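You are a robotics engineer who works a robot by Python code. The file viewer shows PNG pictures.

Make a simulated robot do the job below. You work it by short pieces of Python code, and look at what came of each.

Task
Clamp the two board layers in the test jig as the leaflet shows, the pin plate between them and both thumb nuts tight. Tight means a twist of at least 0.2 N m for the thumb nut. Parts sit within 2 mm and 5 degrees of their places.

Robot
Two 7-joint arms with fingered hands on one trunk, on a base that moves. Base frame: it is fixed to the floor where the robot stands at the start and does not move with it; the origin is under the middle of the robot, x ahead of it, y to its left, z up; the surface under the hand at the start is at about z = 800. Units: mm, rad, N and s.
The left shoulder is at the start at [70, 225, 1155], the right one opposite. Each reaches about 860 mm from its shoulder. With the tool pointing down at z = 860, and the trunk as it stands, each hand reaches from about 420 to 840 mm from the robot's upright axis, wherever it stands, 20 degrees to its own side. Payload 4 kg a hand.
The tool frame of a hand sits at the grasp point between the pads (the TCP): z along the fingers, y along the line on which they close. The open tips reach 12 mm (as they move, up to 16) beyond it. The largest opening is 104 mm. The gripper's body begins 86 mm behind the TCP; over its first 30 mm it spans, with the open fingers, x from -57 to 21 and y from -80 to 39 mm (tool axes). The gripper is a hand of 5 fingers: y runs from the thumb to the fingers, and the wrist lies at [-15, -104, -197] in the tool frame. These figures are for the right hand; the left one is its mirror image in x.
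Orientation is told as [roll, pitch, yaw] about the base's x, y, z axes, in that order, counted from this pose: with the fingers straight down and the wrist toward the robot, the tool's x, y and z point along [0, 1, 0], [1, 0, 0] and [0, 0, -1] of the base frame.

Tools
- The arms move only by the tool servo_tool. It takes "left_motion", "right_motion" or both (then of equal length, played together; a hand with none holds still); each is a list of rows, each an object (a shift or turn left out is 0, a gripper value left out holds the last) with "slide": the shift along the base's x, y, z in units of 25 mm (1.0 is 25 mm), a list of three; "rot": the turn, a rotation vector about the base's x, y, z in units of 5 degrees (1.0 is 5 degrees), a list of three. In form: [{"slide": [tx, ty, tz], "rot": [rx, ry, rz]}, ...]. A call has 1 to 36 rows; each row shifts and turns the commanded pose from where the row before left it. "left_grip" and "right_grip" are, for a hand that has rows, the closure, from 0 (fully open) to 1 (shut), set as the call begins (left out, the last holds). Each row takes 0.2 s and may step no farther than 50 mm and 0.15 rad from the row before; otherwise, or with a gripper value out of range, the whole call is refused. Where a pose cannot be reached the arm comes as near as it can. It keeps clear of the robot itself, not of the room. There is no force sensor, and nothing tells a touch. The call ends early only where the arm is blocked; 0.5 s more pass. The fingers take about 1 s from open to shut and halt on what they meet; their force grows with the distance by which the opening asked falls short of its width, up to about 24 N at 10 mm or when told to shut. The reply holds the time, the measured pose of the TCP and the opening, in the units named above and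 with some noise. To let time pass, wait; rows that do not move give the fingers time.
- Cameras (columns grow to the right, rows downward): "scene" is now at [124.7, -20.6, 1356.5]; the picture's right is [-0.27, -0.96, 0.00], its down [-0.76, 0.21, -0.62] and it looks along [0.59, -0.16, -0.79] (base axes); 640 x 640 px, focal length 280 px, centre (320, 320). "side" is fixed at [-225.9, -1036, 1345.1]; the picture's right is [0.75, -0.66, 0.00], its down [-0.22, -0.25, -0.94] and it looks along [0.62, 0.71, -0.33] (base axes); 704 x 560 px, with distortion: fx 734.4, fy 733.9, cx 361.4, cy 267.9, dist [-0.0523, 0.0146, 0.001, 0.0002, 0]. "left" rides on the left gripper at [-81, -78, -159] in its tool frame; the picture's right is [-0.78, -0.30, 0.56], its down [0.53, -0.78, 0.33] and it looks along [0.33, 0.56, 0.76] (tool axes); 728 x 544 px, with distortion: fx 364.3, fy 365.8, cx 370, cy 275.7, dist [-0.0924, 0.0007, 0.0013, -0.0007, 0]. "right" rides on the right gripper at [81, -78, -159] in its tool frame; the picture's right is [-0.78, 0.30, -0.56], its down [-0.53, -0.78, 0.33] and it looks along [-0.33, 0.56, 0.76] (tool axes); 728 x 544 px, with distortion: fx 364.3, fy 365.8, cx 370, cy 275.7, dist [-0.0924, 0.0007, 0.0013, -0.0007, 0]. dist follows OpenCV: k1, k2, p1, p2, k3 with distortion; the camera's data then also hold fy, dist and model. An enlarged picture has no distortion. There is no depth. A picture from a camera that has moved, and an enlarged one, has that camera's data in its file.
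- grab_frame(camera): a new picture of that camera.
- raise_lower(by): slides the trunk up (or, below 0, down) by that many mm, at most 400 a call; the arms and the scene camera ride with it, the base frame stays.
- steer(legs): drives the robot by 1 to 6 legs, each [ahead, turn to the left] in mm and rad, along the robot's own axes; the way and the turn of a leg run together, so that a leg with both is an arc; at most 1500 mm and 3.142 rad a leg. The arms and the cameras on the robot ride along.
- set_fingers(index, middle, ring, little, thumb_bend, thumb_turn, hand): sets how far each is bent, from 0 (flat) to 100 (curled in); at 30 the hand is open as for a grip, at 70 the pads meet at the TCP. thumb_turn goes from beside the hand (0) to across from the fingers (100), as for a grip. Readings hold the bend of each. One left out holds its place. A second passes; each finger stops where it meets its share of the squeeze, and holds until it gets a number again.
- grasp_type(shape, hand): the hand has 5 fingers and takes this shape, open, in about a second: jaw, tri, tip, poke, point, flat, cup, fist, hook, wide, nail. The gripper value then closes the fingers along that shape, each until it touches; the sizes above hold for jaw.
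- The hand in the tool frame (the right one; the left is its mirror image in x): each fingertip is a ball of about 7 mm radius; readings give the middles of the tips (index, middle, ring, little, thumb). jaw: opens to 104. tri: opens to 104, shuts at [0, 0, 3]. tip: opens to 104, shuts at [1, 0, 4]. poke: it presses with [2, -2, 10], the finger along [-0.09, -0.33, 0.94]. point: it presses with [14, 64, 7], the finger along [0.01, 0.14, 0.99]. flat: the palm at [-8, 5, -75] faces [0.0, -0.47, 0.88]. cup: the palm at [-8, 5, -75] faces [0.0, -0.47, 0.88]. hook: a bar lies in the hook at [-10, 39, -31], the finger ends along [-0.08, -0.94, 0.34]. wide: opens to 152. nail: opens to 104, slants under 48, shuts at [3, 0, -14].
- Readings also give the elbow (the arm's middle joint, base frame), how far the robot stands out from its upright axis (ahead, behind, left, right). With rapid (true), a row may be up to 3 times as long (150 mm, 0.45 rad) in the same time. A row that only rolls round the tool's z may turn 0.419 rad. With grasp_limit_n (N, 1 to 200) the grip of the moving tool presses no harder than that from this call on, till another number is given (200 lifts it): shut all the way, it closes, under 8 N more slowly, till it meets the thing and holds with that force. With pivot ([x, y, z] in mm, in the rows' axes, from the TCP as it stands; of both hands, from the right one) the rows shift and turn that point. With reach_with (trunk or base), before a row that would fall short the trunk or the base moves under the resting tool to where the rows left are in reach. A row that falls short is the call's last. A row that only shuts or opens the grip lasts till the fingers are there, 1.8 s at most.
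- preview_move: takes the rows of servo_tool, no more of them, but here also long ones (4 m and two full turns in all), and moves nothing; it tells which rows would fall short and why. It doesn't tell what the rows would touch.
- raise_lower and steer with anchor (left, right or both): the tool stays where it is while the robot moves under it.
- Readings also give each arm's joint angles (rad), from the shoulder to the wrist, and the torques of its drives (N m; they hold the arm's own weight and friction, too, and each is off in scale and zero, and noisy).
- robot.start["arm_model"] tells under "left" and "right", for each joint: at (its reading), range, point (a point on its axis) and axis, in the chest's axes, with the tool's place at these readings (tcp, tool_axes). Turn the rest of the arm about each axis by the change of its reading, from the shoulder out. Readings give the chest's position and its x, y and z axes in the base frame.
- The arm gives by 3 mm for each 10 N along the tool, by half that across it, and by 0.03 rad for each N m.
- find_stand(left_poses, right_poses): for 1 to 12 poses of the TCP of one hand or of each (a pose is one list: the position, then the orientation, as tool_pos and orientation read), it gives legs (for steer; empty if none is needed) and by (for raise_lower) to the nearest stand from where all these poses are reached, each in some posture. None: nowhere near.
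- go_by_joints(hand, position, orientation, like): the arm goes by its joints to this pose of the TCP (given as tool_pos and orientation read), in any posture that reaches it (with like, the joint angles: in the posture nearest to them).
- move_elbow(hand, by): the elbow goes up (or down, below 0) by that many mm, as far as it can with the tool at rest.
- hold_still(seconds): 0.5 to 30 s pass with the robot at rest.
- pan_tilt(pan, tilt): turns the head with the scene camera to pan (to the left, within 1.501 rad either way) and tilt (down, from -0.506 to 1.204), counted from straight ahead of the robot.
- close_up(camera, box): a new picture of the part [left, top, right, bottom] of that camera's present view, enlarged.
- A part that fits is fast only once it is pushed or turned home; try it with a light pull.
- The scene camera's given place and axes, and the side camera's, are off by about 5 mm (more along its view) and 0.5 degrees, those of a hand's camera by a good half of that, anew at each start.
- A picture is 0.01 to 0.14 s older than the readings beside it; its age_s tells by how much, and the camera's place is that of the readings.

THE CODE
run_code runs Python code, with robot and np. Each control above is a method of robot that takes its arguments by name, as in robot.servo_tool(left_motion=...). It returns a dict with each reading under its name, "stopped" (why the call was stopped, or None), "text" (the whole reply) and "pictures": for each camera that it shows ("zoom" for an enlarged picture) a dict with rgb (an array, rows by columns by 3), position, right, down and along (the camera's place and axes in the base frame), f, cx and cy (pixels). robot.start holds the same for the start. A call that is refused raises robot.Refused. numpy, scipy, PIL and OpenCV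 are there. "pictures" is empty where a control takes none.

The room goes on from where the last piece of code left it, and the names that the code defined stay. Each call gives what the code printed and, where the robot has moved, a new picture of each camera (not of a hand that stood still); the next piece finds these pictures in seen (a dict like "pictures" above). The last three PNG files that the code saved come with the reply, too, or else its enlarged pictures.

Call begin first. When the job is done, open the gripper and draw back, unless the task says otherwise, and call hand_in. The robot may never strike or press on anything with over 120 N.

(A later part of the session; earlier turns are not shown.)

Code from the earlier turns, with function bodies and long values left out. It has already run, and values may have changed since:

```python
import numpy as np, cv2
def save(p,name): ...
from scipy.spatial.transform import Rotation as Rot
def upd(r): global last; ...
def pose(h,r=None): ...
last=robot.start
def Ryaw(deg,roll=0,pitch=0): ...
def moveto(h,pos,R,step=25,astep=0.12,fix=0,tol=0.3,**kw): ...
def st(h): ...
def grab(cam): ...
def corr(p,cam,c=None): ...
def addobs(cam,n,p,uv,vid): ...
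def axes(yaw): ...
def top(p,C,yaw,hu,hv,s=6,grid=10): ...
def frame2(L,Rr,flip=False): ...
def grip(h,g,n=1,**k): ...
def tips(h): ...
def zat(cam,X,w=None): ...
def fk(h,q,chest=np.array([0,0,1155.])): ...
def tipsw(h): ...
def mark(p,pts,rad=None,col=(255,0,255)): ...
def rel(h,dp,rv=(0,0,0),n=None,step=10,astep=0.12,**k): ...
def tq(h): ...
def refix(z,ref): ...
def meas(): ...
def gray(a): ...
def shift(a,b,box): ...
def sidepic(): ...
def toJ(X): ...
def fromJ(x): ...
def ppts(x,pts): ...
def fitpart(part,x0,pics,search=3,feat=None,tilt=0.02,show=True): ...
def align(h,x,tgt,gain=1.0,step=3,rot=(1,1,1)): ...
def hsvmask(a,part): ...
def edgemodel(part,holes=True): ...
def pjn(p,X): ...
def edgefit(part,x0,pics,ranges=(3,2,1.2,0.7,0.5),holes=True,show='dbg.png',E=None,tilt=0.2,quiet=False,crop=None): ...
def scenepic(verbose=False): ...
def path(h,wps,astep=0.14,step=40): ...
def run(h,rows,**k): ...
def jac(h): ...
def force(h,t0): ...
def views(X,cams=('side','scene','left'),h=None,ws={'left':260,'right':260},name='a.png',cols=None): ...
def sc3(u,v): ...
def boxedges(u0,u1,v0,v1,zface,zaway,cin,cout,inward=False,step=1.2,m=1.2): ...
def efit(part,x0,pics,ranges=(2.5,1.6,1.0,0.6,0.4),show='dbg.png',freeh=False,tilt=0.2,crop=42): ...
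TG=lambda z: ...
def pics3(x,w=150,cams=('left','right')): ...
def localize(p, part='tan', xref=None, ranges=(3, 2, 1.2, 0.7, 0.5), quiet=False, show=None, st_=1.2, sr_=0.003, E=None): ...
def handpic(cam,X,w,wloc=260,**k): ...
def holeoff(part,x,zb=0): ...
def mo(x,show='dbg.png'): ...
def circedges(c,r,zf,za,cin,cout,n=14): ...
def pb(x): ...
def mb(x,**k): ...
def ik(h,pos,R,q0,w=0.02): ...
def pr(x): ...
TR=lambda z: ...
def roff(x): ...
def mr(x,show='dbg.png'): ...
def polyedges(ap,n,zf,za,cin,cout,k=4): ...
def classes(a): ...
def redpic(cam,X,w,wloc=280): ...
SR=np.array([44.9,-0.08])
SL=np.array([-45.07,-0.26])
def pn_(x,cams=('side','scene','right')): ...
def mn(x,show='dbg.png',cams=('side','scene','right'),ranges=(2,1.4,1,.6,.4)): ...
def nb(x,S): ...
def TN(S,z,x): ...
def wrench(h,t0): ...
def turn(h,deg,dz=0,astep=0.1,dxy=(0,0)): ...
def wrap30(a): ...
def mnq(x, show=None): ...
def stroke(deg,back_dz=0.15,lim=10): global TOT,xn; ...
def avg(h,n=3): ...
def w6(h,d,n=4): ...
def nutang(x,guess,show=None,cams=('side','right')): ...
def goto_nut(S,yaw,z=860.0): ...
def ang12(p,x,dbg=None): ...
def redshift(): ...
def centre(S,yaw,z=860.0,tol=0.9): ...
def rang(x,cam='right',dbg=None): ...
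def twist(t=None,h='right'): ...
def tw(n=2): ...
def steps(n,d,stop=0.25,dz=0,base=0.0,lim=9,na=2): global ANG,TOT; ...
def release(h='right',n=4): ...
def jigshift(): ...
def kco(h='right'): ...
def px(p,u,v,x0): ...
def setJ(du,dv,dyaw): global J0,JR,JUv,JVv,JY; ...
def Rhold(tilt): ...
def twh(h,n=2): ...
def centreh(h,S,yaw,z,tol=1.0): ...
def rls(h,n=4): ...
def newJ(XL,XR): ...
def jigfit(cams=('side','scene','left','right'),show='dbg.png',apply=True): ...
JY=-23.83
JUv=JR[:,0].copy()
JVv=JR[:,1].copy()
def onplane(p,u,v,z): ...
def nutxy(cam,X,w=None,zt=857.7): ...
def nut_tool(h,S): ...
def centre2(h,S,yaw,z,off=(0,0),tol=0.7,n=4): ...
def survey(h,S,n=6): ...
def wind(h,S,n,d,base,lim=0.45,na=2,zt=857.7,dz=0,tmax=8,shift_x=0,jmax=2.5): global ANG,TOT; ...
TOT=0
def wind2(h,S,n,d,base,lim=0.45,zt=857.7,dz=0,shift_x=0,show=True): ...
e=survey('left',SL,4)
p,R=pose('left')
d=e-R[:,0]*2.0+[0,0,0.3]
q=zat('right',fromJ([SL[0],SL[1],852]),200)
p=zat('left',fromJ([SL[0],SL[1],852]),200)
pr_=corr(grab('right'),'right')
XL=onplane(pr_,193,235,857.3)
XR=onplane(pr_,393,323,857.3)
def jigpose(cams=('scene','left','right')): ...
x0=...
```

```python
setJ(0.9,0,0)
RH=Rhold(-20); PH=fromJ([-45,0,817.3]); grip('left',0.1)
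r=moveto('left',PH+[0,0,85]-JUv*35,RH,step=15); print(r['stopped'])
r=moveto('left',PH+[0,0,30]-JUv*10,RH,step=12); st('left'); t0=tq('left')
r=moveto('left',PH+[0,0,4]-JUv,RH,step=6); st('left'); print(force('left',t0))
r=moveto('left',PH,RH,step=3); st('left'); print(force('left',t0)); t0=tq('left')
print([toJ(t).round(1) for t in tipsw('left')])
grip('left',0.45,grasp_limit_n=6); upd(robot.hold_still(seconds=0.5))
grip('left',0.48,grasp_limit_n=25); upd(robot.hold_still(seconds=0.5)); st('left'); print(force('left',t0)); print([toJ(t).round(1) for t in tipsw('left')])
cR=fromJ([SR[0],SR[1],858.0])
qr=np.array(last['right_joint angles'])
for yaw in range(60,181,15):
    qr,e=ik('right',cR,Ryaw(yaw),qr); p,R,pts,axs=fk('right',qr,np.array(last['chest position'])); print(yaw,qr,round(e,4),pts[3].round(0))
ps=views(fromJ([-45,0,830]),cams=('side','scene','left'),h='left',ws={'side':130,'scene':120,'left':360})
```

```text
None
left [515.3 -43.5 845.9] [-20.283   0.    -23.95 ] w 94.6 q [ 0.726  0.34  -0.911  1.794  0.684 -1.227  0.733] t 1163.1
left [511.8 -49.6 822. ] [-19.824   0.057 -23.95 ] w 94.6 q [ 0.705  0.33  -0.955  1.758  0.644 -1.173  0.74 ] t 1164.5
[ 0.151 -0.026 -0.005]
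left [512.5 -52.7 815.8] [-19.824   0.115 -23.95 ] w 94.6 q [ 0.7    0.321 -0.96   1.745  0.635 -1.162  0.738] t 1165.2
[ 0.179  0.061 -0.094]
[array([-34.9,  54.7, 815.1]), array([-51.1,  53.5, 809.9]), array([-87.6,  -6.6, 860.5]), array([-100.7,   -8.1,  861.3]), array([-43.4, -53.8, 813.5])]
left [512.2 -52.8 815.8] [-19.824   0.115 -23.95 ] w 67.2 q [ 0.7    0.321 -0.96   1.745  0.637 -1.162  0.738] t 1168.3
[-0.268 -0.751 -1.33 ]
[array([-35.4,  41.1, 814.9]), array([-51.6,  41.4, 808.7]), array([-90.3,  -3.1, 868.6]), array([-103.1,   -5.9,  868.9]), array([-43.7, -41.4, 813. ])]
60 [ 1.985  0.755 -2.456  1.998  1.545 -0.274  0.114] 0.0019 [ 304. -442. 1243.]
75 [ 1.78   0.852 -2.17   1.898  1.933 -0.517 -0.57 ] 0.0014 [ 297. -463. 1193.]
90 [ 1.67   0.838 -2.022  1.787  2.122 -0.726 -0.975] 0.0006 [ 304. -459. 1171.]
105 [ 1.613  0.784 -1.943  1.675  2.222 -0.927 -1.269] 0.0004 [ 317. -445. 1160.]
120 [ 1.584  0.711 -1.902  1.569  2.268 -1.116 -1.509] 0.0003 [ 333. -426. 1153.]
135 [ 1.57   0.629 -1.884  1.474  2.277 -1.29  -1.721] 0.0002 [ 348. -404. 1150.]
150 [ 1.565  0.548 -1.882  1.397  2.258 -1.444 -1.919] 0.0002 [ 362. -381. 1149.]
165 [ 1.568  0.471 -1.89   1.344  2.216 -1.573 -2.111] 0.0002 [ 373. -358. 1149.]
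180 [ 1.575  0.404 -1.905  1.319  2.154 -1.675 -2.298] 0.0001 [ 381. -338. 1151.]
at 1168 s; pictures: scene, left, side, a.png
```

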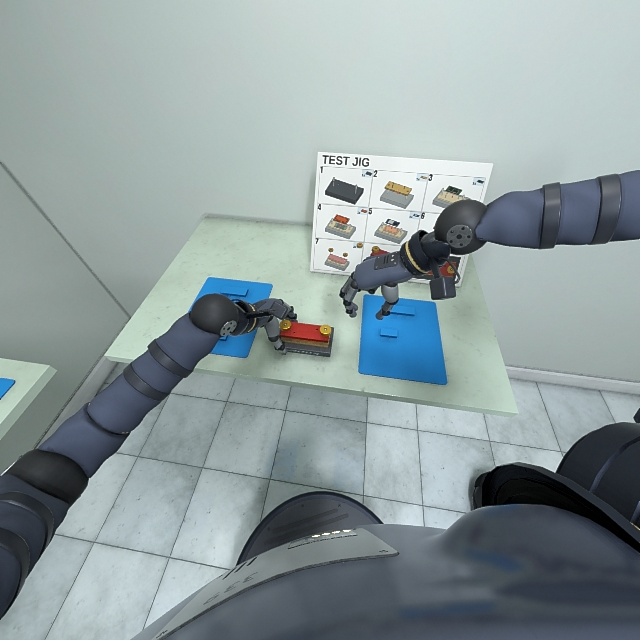

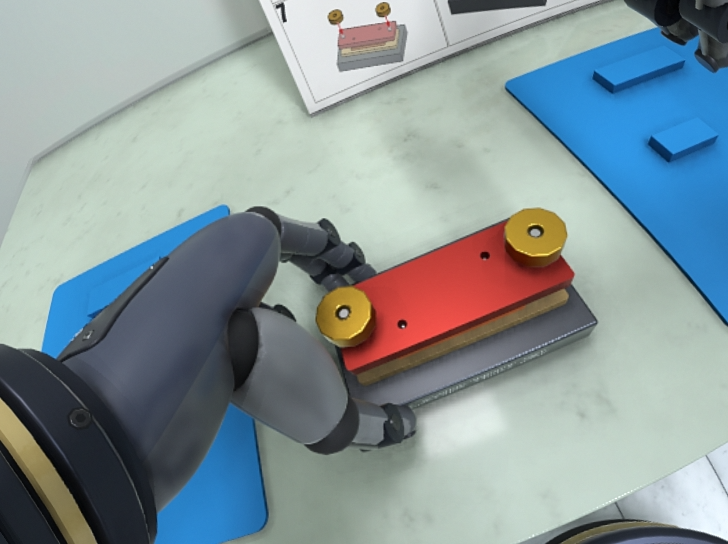

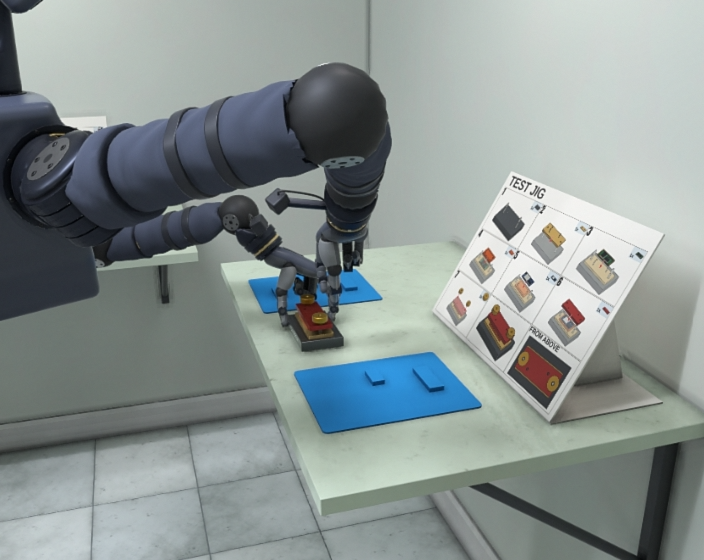

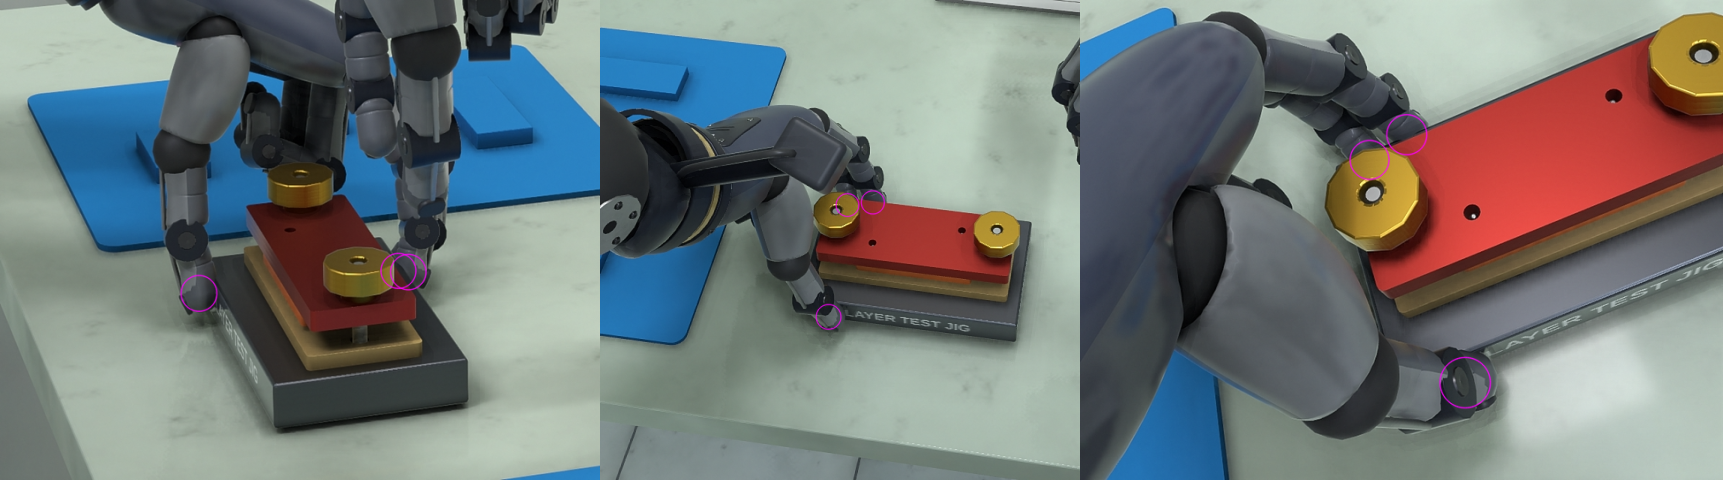

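```python
r=moveto('right',fromJ([90,0,905]),Ryaw(120),step=15,astep=0.14); print(r['stopped'])
r=moveto('right',cR+[0,0,30],Ryaw(125),step=12); print(r['stopped'])
r=moveto('right',cR+[0,0,0.7],Ryaw(125),step=8); print(r['stopped']); st('right')
for yaw in (125,140,155,170):
    r=moveto('right',cR+[0,0,0.7],Ryaw(yaw),step=6,astep=0.14); print(yaw,r['stopped'],kco('right'),round(twh('right',4),3),tq('right')[4:6],last['right_tool_pos'])
e=survey('right',SR,4); p,R=pose('right'); print(R.T@e)
ps=views(fromJ([45,0,850]),cams=('side','left','right'),h='right',ws={'side':130,'right':260,'left':400})
```

```text
None
None
None
right [ 476.5 -136.4  858.8] [ -0.286   0.229 124.733] w 35.8 q [ 1.663  0.672 -2.002  1.548  2.353 -1.131 -1.62 ] t 1172.9
125 None [-0.074  0.183  1.15 ] 0.089 [ 0.53 -0.03] [475.3, -133.2, 860.1]
140 None [-0.031  0.192  1.126] 0.063 [ 0.58 -0.22] [475.8, -136.2, 856.9]
155 None [0.006 0.194 1.112] 0.088 [ 0.57 -0.31] [475.8, -132.4, 859.2]
170 None [0.041 0.19  1.119] 0.107 [ 0.51 -0.46] [475.3, -135.8, 857.9]
  nut-tcp [2.52 1.72 0.1 ] sd [0.1  0.08 0.22] tcp [ 475.4 -135.8  857.6] sd [0.07 0.05 0.22] r [12.51 12.51 12.52 12.51] z [857.5 857.9 857.3 857.7]
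[-2.143 -2.169 -0.096]
at 1185 s; pictures: scene, right, side, a.png
```

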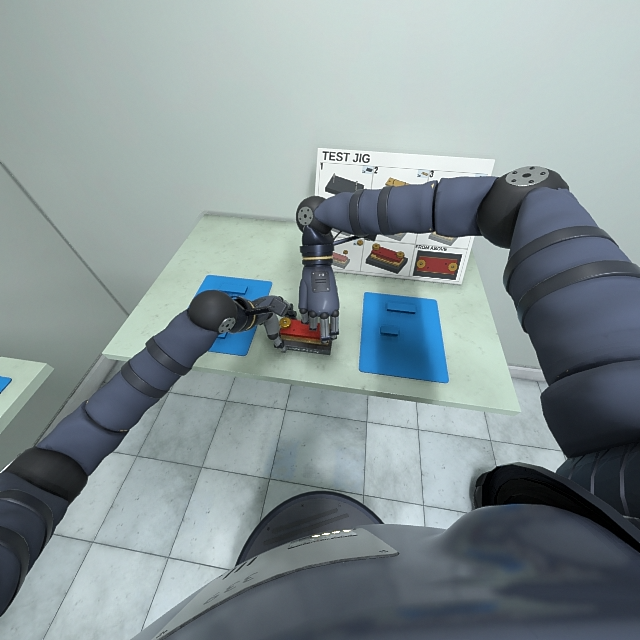

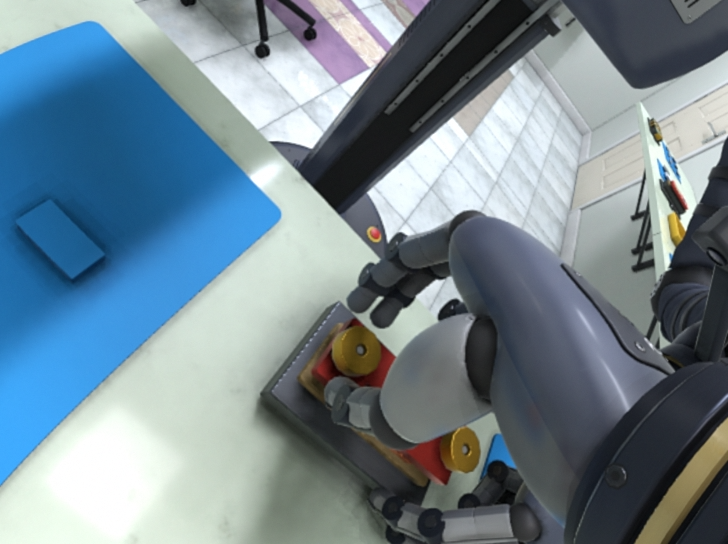

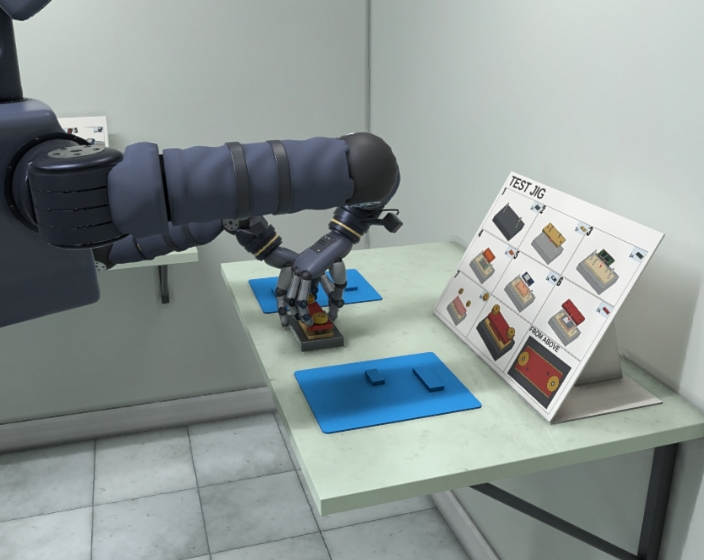

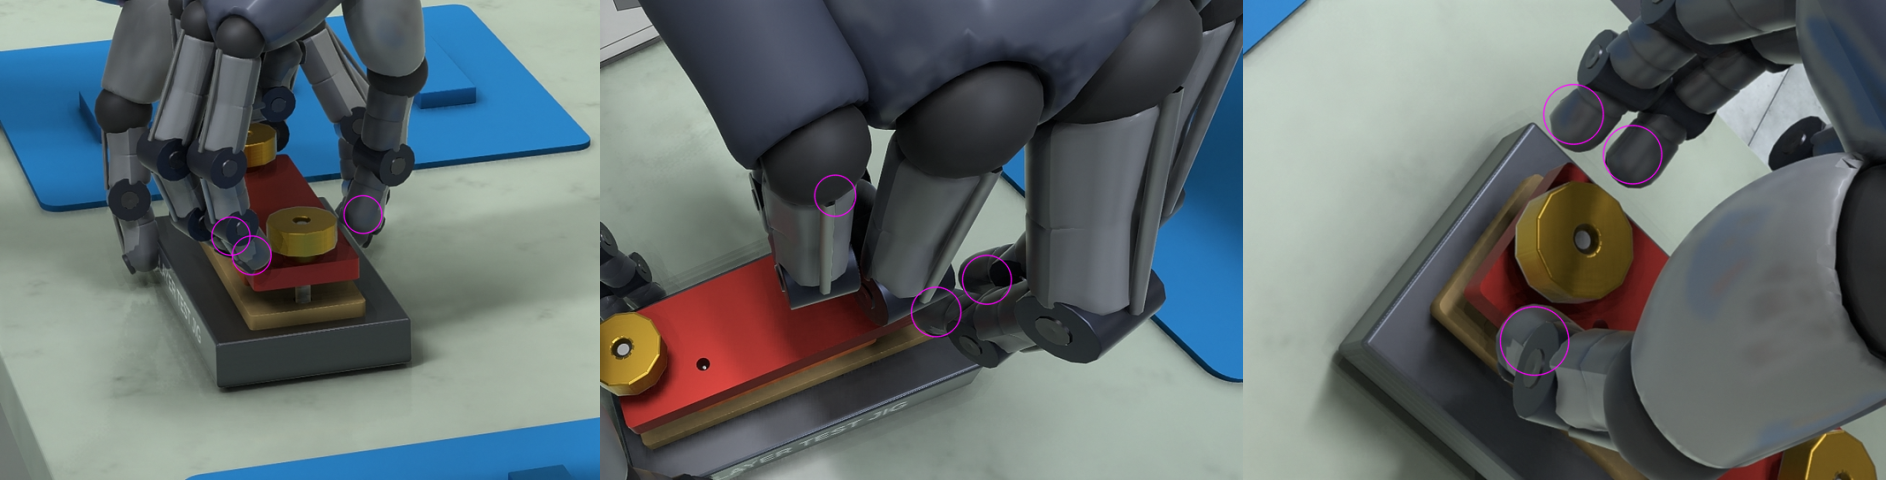

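```python
def nut_tool(h,S,rt=12.51,quiet=False):
    X,a,s,r0=nutxy(h,fromJ([S[0],S[1],857.7]),121); p,R=pose(h); t=R.T@(X-p)
    C=np.array([81 if h=='right' else -81,-78,-159.]); t2=C+(t-C)*rt/r0
    if not quiet: print('   nut in tool',t.round(1),'by size',t2.round(1),'sc %.2f r %.2f'%(s,r0),'yaw %.1f'%np.degrees(last[h+'_orientation'][2]))
    return X,t
rel('right',e*[1,1,0]+[0,0,0.2],n=1); nut_tool('right',SR)
for d in (-20,-20,20,20):
    turn('right',d,astep=0.14); nut_tool('right',SR)
```

```text
nut in tool [ 0.3  1.3 -0.1] by size [-0.3  1.9  1.1] sc 0.56 r 12.42 yaw 169.8
   nut in tool [-0.8  0.  -0.4] by size [-1.1  0.2  0. ] sc 0.71 r 12.48 yaw 149.8
   nut in tool [-0.1 -0.4  0.1] by size [-0.6  0.   1.1] sc 0.60 r 12.43 yaw 129.6
   nut in tool [-0.6  0.4 -0.2] by size [-1.3  1.   1.1] sc 0.63 r 12.41 yaw 149.8
   nut in tool [ 0.3 -1.5  0.1] by size [ 0.1 -1.4  0.4] sc 0.61 r 12.48 yaw 169.9
at 1190 s; pictures: scene, side, 3636_zoom.png, 3639_zoom.png, 3642_zoom.png
```

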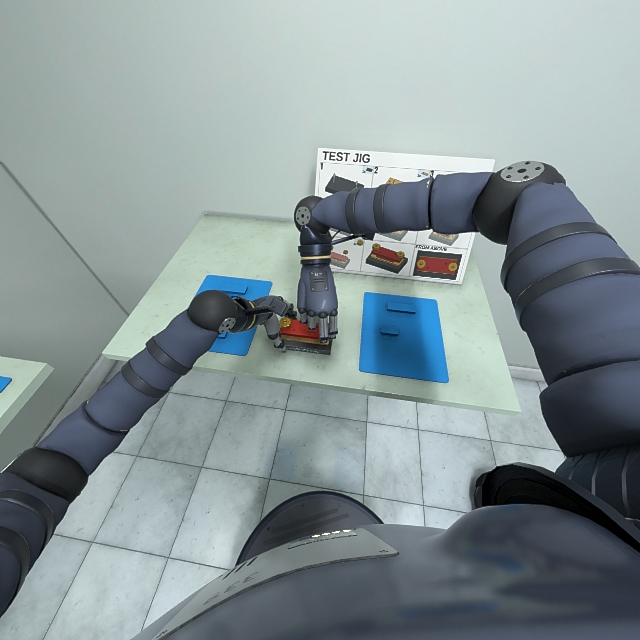

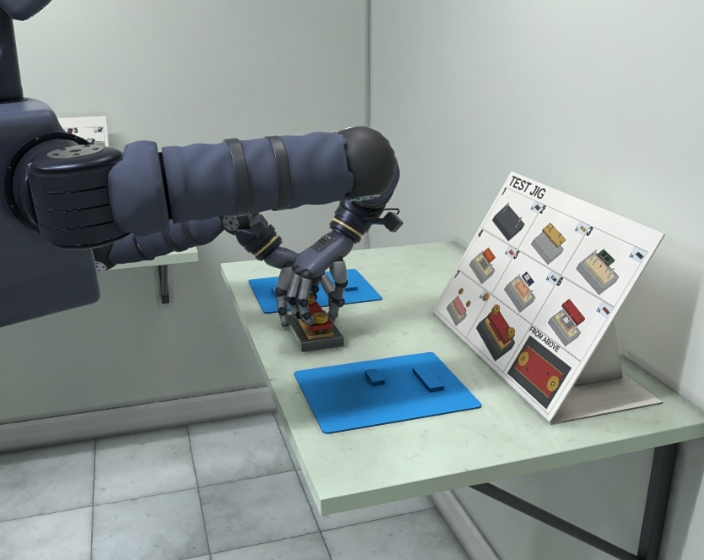

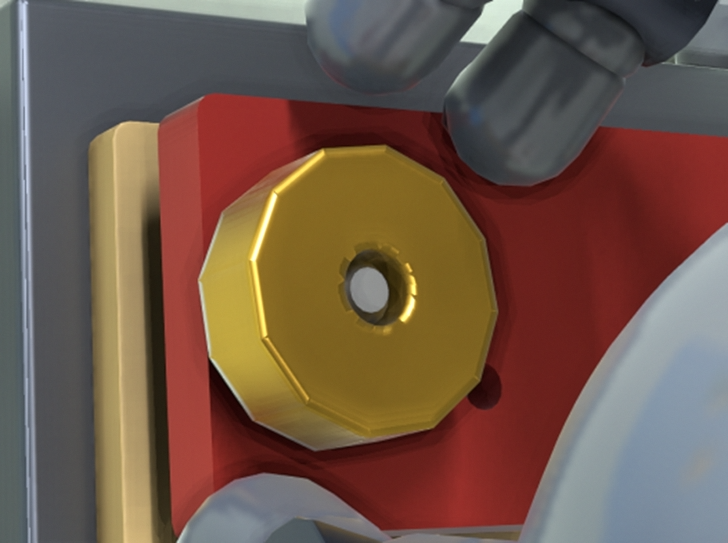

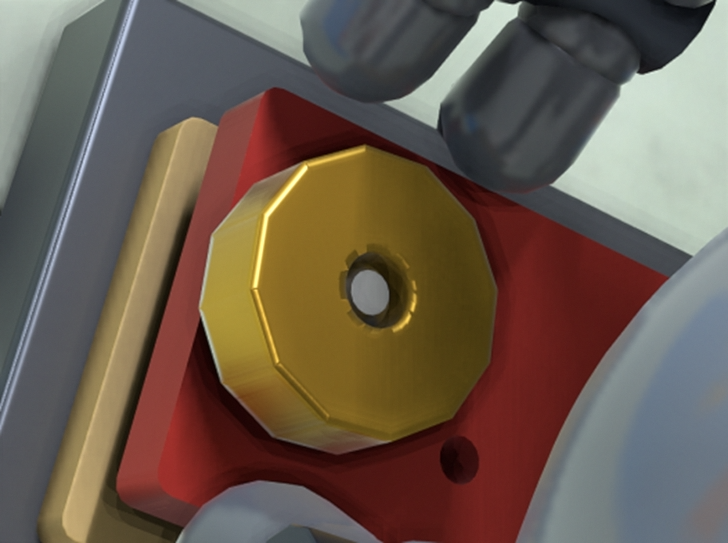

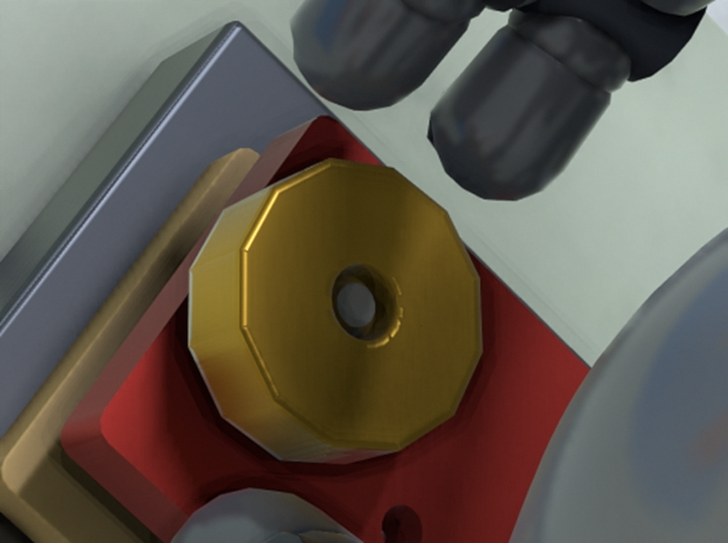

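```python
def wind3(h,S,n,d,base,lim=0.45,zt=857.7,dz=0,na=1,tx=6.5):
    global TOT
    x0=np.array([S[0],S[1],zt]); A,o,sc=rang(x0,h); T0=avg(h,2)[0].mean(0); out=[]
    print(f'  start nut {A:.1f} twist {twist(T0,h)-base:.3f} w {last[h+"_width"]} tips',np.array(last[h+'_fingertips'])[[0,1,4]].round(1).tolist())
    for i in range(n):
        r=turn(h,-d,dz,astep=0.145); Ts=[tq(h)]+list(avg(h,na)[0]) if na else [tq(h)]
        ts=[twist(T,h)-base for T in Ts]; t=np.mean(ts); T=np.mean(Ts,0); p,R=pose(h)
        F=np.linalg.lstsq(jac(h)[:3].T[4:6]@R[:,:2],T[4:6]-T0[4:6],rcond=None)[0]
        a0=A; A,o,sc=rang(x0,h); da=-((A-a0+d/2+15)%30-15-d/2); TOT+=da
        tp=np.array(last[h+'_fingertips'])[[0,1,4]]; out.append(t)
        print(f'  yaw {np.degrees(last[h+"_orientation"][2]):6.1f} z {last[h+"_tool_pos"][2]} nut {A:5.1f} ({da:4.1f}) {sc:.2f} twist {np.round(ts,2)} F {F.round(1)} w {last[h+"_width"]} tips {tp.round(1).tolist()}')
        if r['stopped'] or t>lim or last[h+'_width']<11 or abs(tp[2][0])>tx or tp[:2,1].min()<9 or tp[2][1]>-12.5 or last[h+'_tool_pos'][2]>860.3: break
    return out
TOT=0; x0=np.array([SR[0],SR[1],857.7]); print(rang(x0,'right'))
grip('right',1.0,grasp_limit_n=200)
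o=wind3('right',SR,7,8,0.085)
X,t=nut_tool('right',SR)
q=zat('side',fromJ([SR[0],SR[1],852]),80); p=zat('right',fromJ([SR[0],SR[1],852]),200); save(np.hstack([q['rgb'][:540],p['rgb'][:540]]),'b.png')
rls('right',3); st('right'); print(rang(x0,'right')); X,t=nut_tool('right',SR)
```

```text
(np.float64(6.764501126016428), array([ 0.022,  0.654, 12.342]), np.float64(0.614113638429271))
  start nut 6.7 twist -0.071 w 15.3 tips [[9.9, 13.9, 4.0], [-11.0, 12.8, 4.2], [1.2, -16.7, 2.7]]
  yaw  161.7 z 857.9 nut   7.7 (-1.0) 0.51 twist [-0.04 -0.01] F [-0.2  0.2] w 14.5 tips [[9.9, 13.9, 4.0], [-10.4, 11.8, 2.9], [-0.9, -16.0, 2.2]]
  yaw  154.1 z 858.1 nut   7.2 ( 0.5) 0.52 twist [0.11 0.11] F [-3.5 -0.5] w 15.7 tips [[10.2, 13.8, 2.7], [-10.7, 13.4, 4.5], [-2.9, -15.8, 2.0]]
  yaw  146.4 z 857.5 nut   6.6 ( 0.6) 0.52 twist [0.17 0.17] F [-3.7  0.1] w 14.7 tips [[9.1, 14.2, 4.6], [-7.7, 13.0, 3.0], [-3.0, -16.3, 1.7]]
  yaw  138.1 z 858.6 nut   7.5 (-0.9) 0.51 twist [0.18 0.19] F [ 1.9 -1. ] w 14.8 tips [[8.5, 14.8, 4.5], [-9.1, 12.1, 3.1], [-2.1, -16.6, 2.5]]
  yaw  130.3 z 858.3 nut   7.8 (-0.3) 0.55 twist [0.16 0.12] F [5.5 0.4] w 13.8 tips [[9.9, 15.2, 3.9], [-9.3, 9.7, 3.8], [-1.6, -17.0, 2.0]]
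  yaw  121.9 z 858.3 nut   4.4 ( 3.4) 0.57 twist [0.18 0.02] F [7.4 0.5] w 13.1 tips [[6.3, 16.1, 4.5], [-10.2, -0.6, -3.1], [3.1, -13.0, 2.7]]
   nut in tool [9.8 1.  0.5] by size [8.2 2.8 4. ] sc 0.54 r 12.24 yaw 121.9
  twist held 0.092 open 0.112 diff -0.020
right [ 477.3 -134.4  857.9] [ -0.057  -0.172 121.868] w 36.4 q [ 1.67   0.682 -1.995  1.559  2.358 -1.114 -1.573] t 1204.4
(np.float64(4.645812321891935), array([-0.158,  0.018, 12.645]), np.float64(0.754496648138128))
   nut in tool [3.3 0.6 0.2] by size [3.1 0.7 0.5] sc 0.60 r 12.49 yaw 121.9
at 1204 s; pictures: scene, right, side, b.png
```

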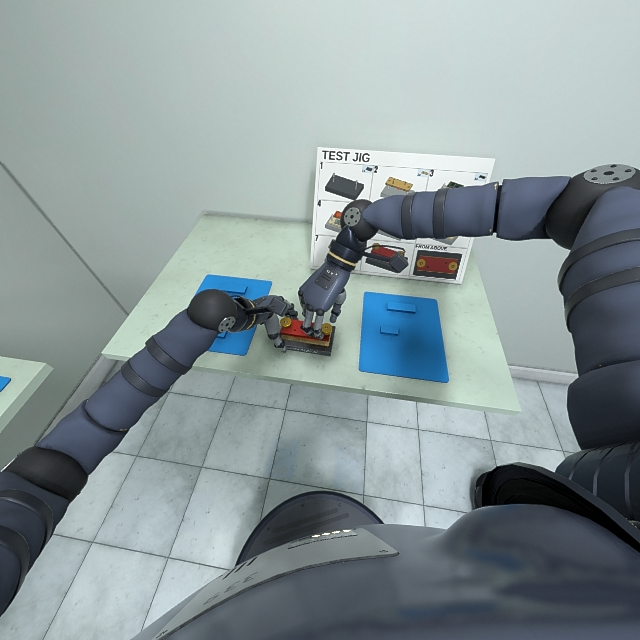

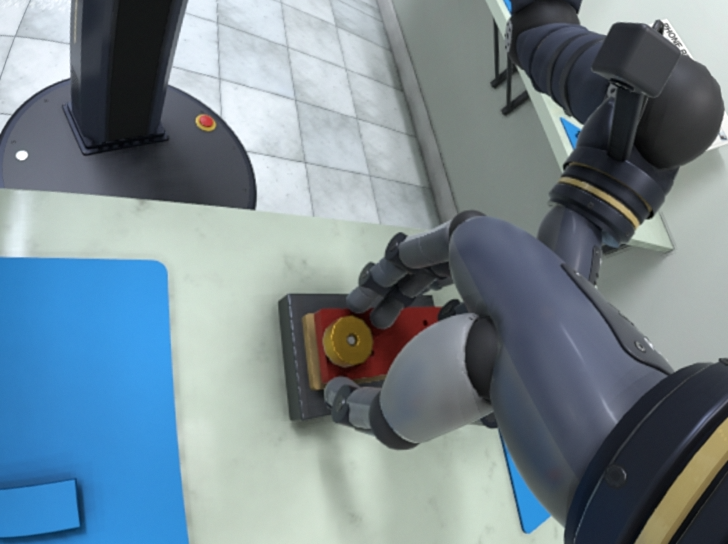

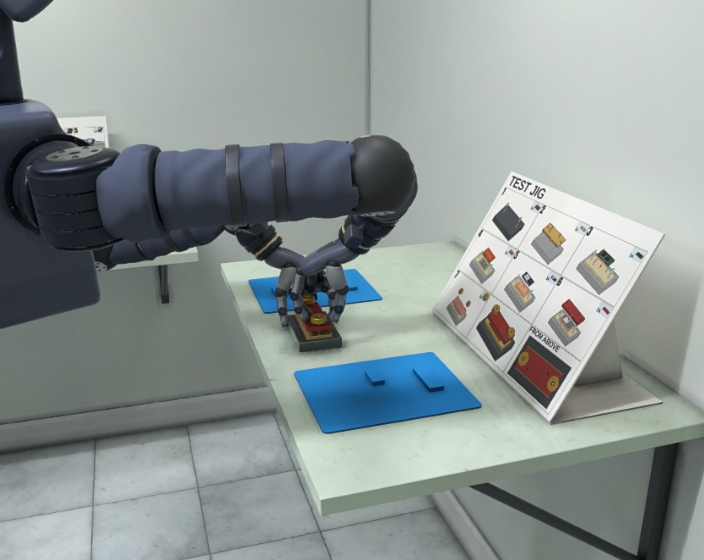

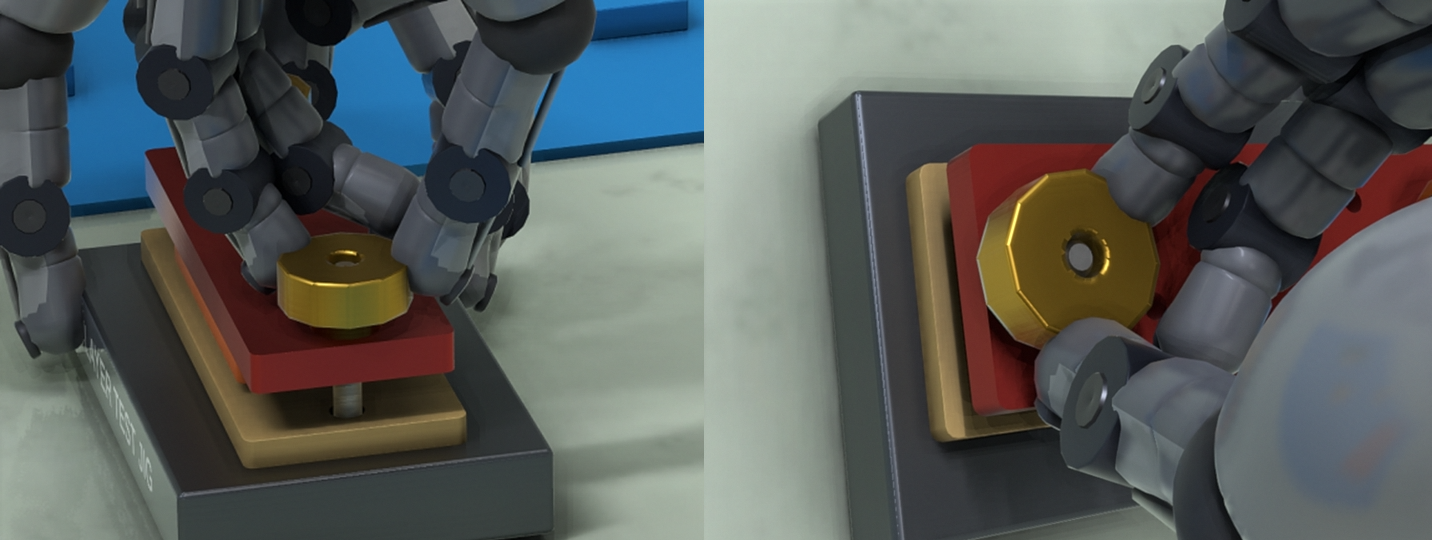

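```python
def recentre(h,S,yaw,off=(0,0),z=857.9):
    y0=np.degrees(last[h+'_orientation'][2])
    if abs(y0-yaw)>1: turn(h,yaw-y0,astep=0.14)
    for k in range(3):
        X,t=nut_tool(h,S); p,R=pose(h); e=t[:2]-np.array(off)
        if np.linalg.norm(e)<0.9 and abs(p[2]-z)<0.9: break
        g=1.0 if np.linalg.norm(e)>2 else 0.6
        rel(h,g*(R[:,:2]@e)*[1,1,0]+[0,0,(z-p[2])*(1 if abs(z-p[2])>2 else 0.6)],n=1)
    else: X,t=nut_tool(h,S)
    return X
def relocate():
    a=nutxy('left',fromJ([SL[0],SL[1]+.8,857.7]),121); b=nutxy('right',fromJ([SR[0],SR[1]+.8,857.7]),121)
    print('  nuts',toJ(a[0])[:2].round(1),round(a[2],2),toJ(b[0])[:2].round(1),round(b[2],2)); return a,b
a,b=relocate(); st('left'); print([toJ(t).round(1) for t in tipsw('left')[[0,1,4]]])
grip('left',0.55)
X=recentre('right',SR,100,off=(-0.7,0))
B=twh('right',4); print('base',B)
grip('right',1.0,grasp_limit_n=200)
o=wind3('right',SR,8,8,0.10)
X,t=nut_tool('right',SR)
rls('right',3); st('right'); print(rang(x0,'right')); X,t=nut_tool('right',SR)
```

```text
nuts [-41.8   1.2] 0.59 [46.1 -0.9] 0.57
left [512.1 -55.1 815.2] [-20.054   0.057 -24.694] w 63.5 q [ 0.714  0.319 -0.951  1.758  0.654 -1.182  0.731] t 1204.4
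[array([-32.7,  41.5, 814.4]), array([-47.3,  41.4, 809. ]), array([-42.1, -40.5, 812.4])]
   nut in tool [ 3.4 -2.1  1.1] by size [ 4.3 -3.1 -0.9] sc 0.60 r 12.67 yaw 99.9
   nut in tool [-1.9 -0.4  0.5] by size [-3.6  1.2  3.8] sc 0.58 r 12.26 yaw 100.2
   nut in tool [0.9 1.2 2.4] by size [1.1 1.  2. ] sc 0.59 r 12.54 yaw 100.2
   nut in tool [-0.2  1.  -2. ] by size [-0.3  1.1 -1.9] sc 0.67 r 12.50 yaw 100.2
base 0.09600528141297245
  start nut 3.7 twist 0.068 w 15.8 tips [[9.4, 16.6, 4.5], [-8.1, 14.8, 3.9], [-0.3, -16.1, 3.4]]
  yaw   92.1 z 856.6 nut   4.3 (-0.6) 0.55 twist [0.27 0.08] F [-1.4  2.1] w 15.0 tips [[7.3, 14.9, 4.1], [-8.6, 13.9, 3.9], [-1.6, -15.3, 1.6]]
  yaw   84.4 z 856.6 nut   3.8 ( 0.5) 0.57 twist [0.13 0.17] F [-1.2  2.4] w 15.0 tips [[9.3, 15.0, 3.3], [-7.4, 14.6, 3.9], [-3.0, -16.0, 2.0]]
  yaw   76.1 z 855.9 nut   3.5 ( 0.3) 0.53 twist [0.39 0.14] F [2.6 2.5] w 14.2 tips [[10.7, 16.1, 3.7], [-11.0, 9.4, 1.7], [-2.0, -14.8, 1.5]]
  yaw   67.9 z 855.8 nut   4.8 (-1.3) 0.34 twist [ 0.34 -0.01] F [4.2 3.2] w 12.0 tips [[8.1, 16.0, 3.5], [-8.5, 1.0, -2.4], [3.9, -11.1, 2.0]]
   nut in tool [ 5.6  6.1 -1.9] by size [ 6.   5.6 -2.7] sc 0.35 r 12.58 yaw 67.9
  twist held 0.046 open 0.109 diff -0.064
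right [ 472.7 -135.8  858.3] [ 0.057 -0.057 68.01 ] w 36.8 q [ 1.845  0.853 -2.251  1.957  1.775 -0.435 -0.304] t 1221.5
(np.float64(4.047158213469577), array([ 0.129,  0.112, 12.448]), np.float64(0.2794516793226733))
   nut in tool [-0.7  1.4  0.6] by size [-2.2  2.9  3.6] sc 0.28 r 12.28 yaw 68.0
at 1221 s; pictures: scene, right, side, 3759_zoom.png, 3760_zoom.png, 3762_zoom.png
```

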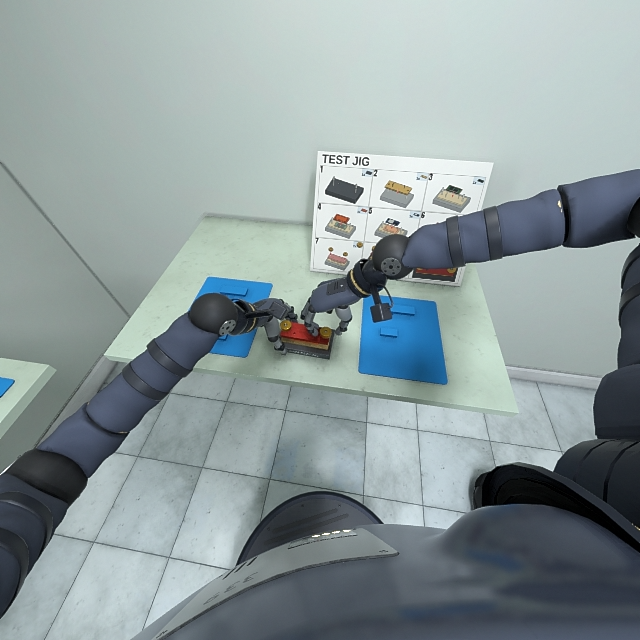

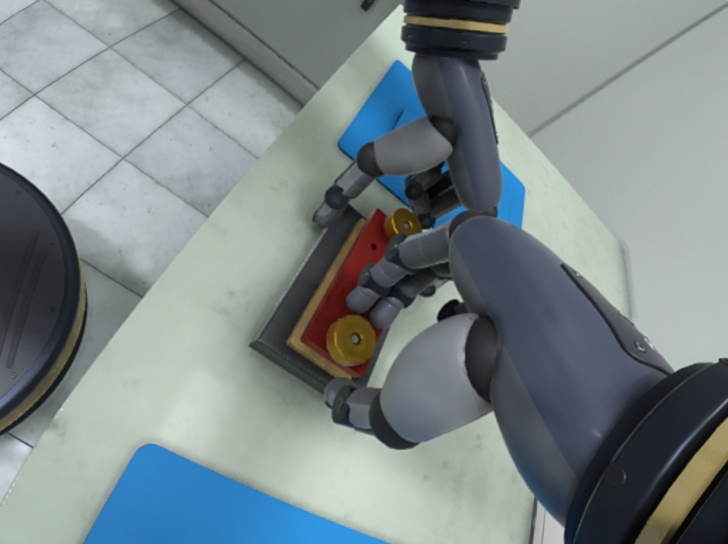

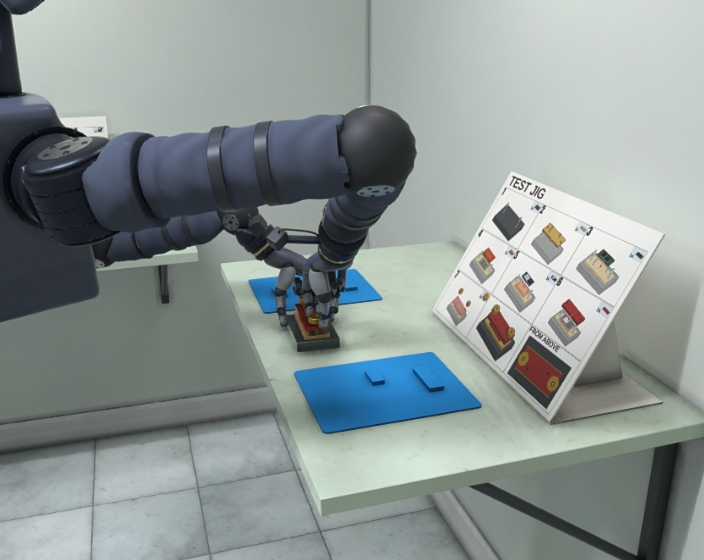

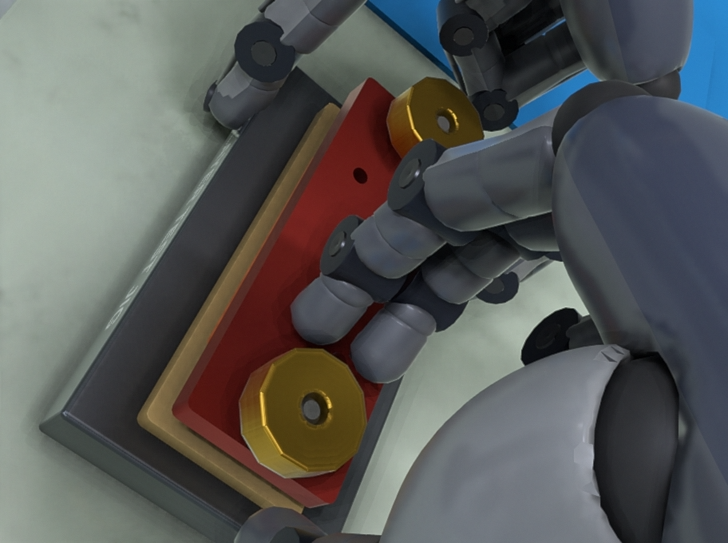

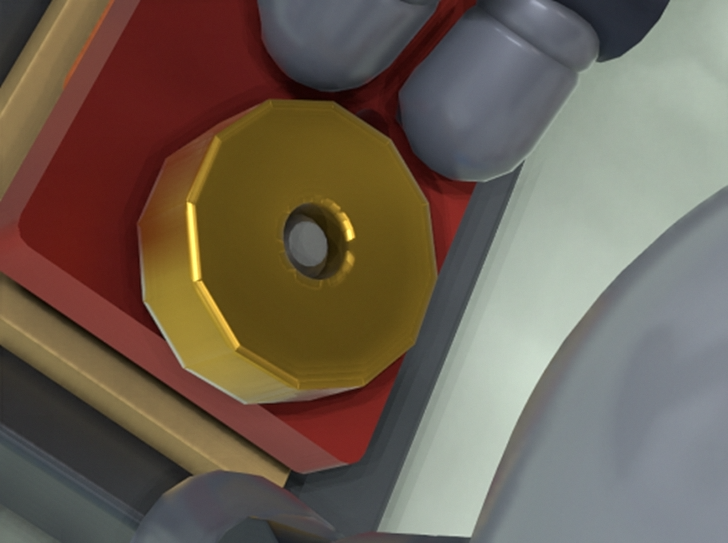

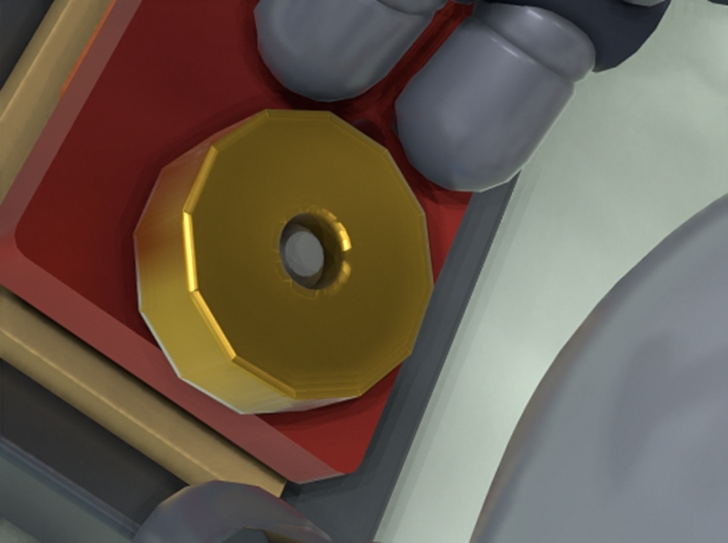

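```python
grip('right',0.6); rel('right',[0,0,45],step=8)
moveto('right',fromJ([120,0,925]),Ryaw(30),step=15,astep=0.14); grip('right',0.66)
grip('left',0.05); upd(robot.hold_still(seconds=0.5))
rel('left',[0,0,12],step=6); rel('left',[0,0,50]-JUv*16,step=10); rel('left',[0,0,40]-JUv*30,step=15)
def Rpoke(tilt): return Rot.from_rotvec(JVv*np.radians(-tilt)).as_matrix()@Ryaw(JY-90)
r=moveto('left',fromJ([-90,0,925]),Rpoke(25),step=15,astep=0.14); print(r['stopped'])
upd(robot.grasp_type(shape='poke',hand='left')); st('left'); tips('left')
pr_=corr(grab('right'),'right'); save(pr_['rgb'],'a.png')
q=zat('side',fromJ([-70,0,930]),200); s_=zat('scene',fromJ([-60,0,900]),200); save(np.hstack([q['rgb'][:560],s_['rgb'][:560]]),'b.png')
```

```text
None
left [530.4 -12.6 924.8] [  -0.229  -24.752 -113.789] w 0.0 q [ 0.988  0.234 -0.731  1.143  1.81  -1.595 -1.274] t 1236.7
   w 0.0 tips [[-1.5, 5.7, 4.3], [9.6, -2.8, -44.8], [25.8, -6.5, -50.8], [39.3, -9.2, -55.3], [-10.4, 1.2, -40.2]] bend [66.0, 92.0, 92.0, 92.0, 100.0, 95.0]
at 1237 s; pictures: scene, right, left, side, a.png, b.png
```

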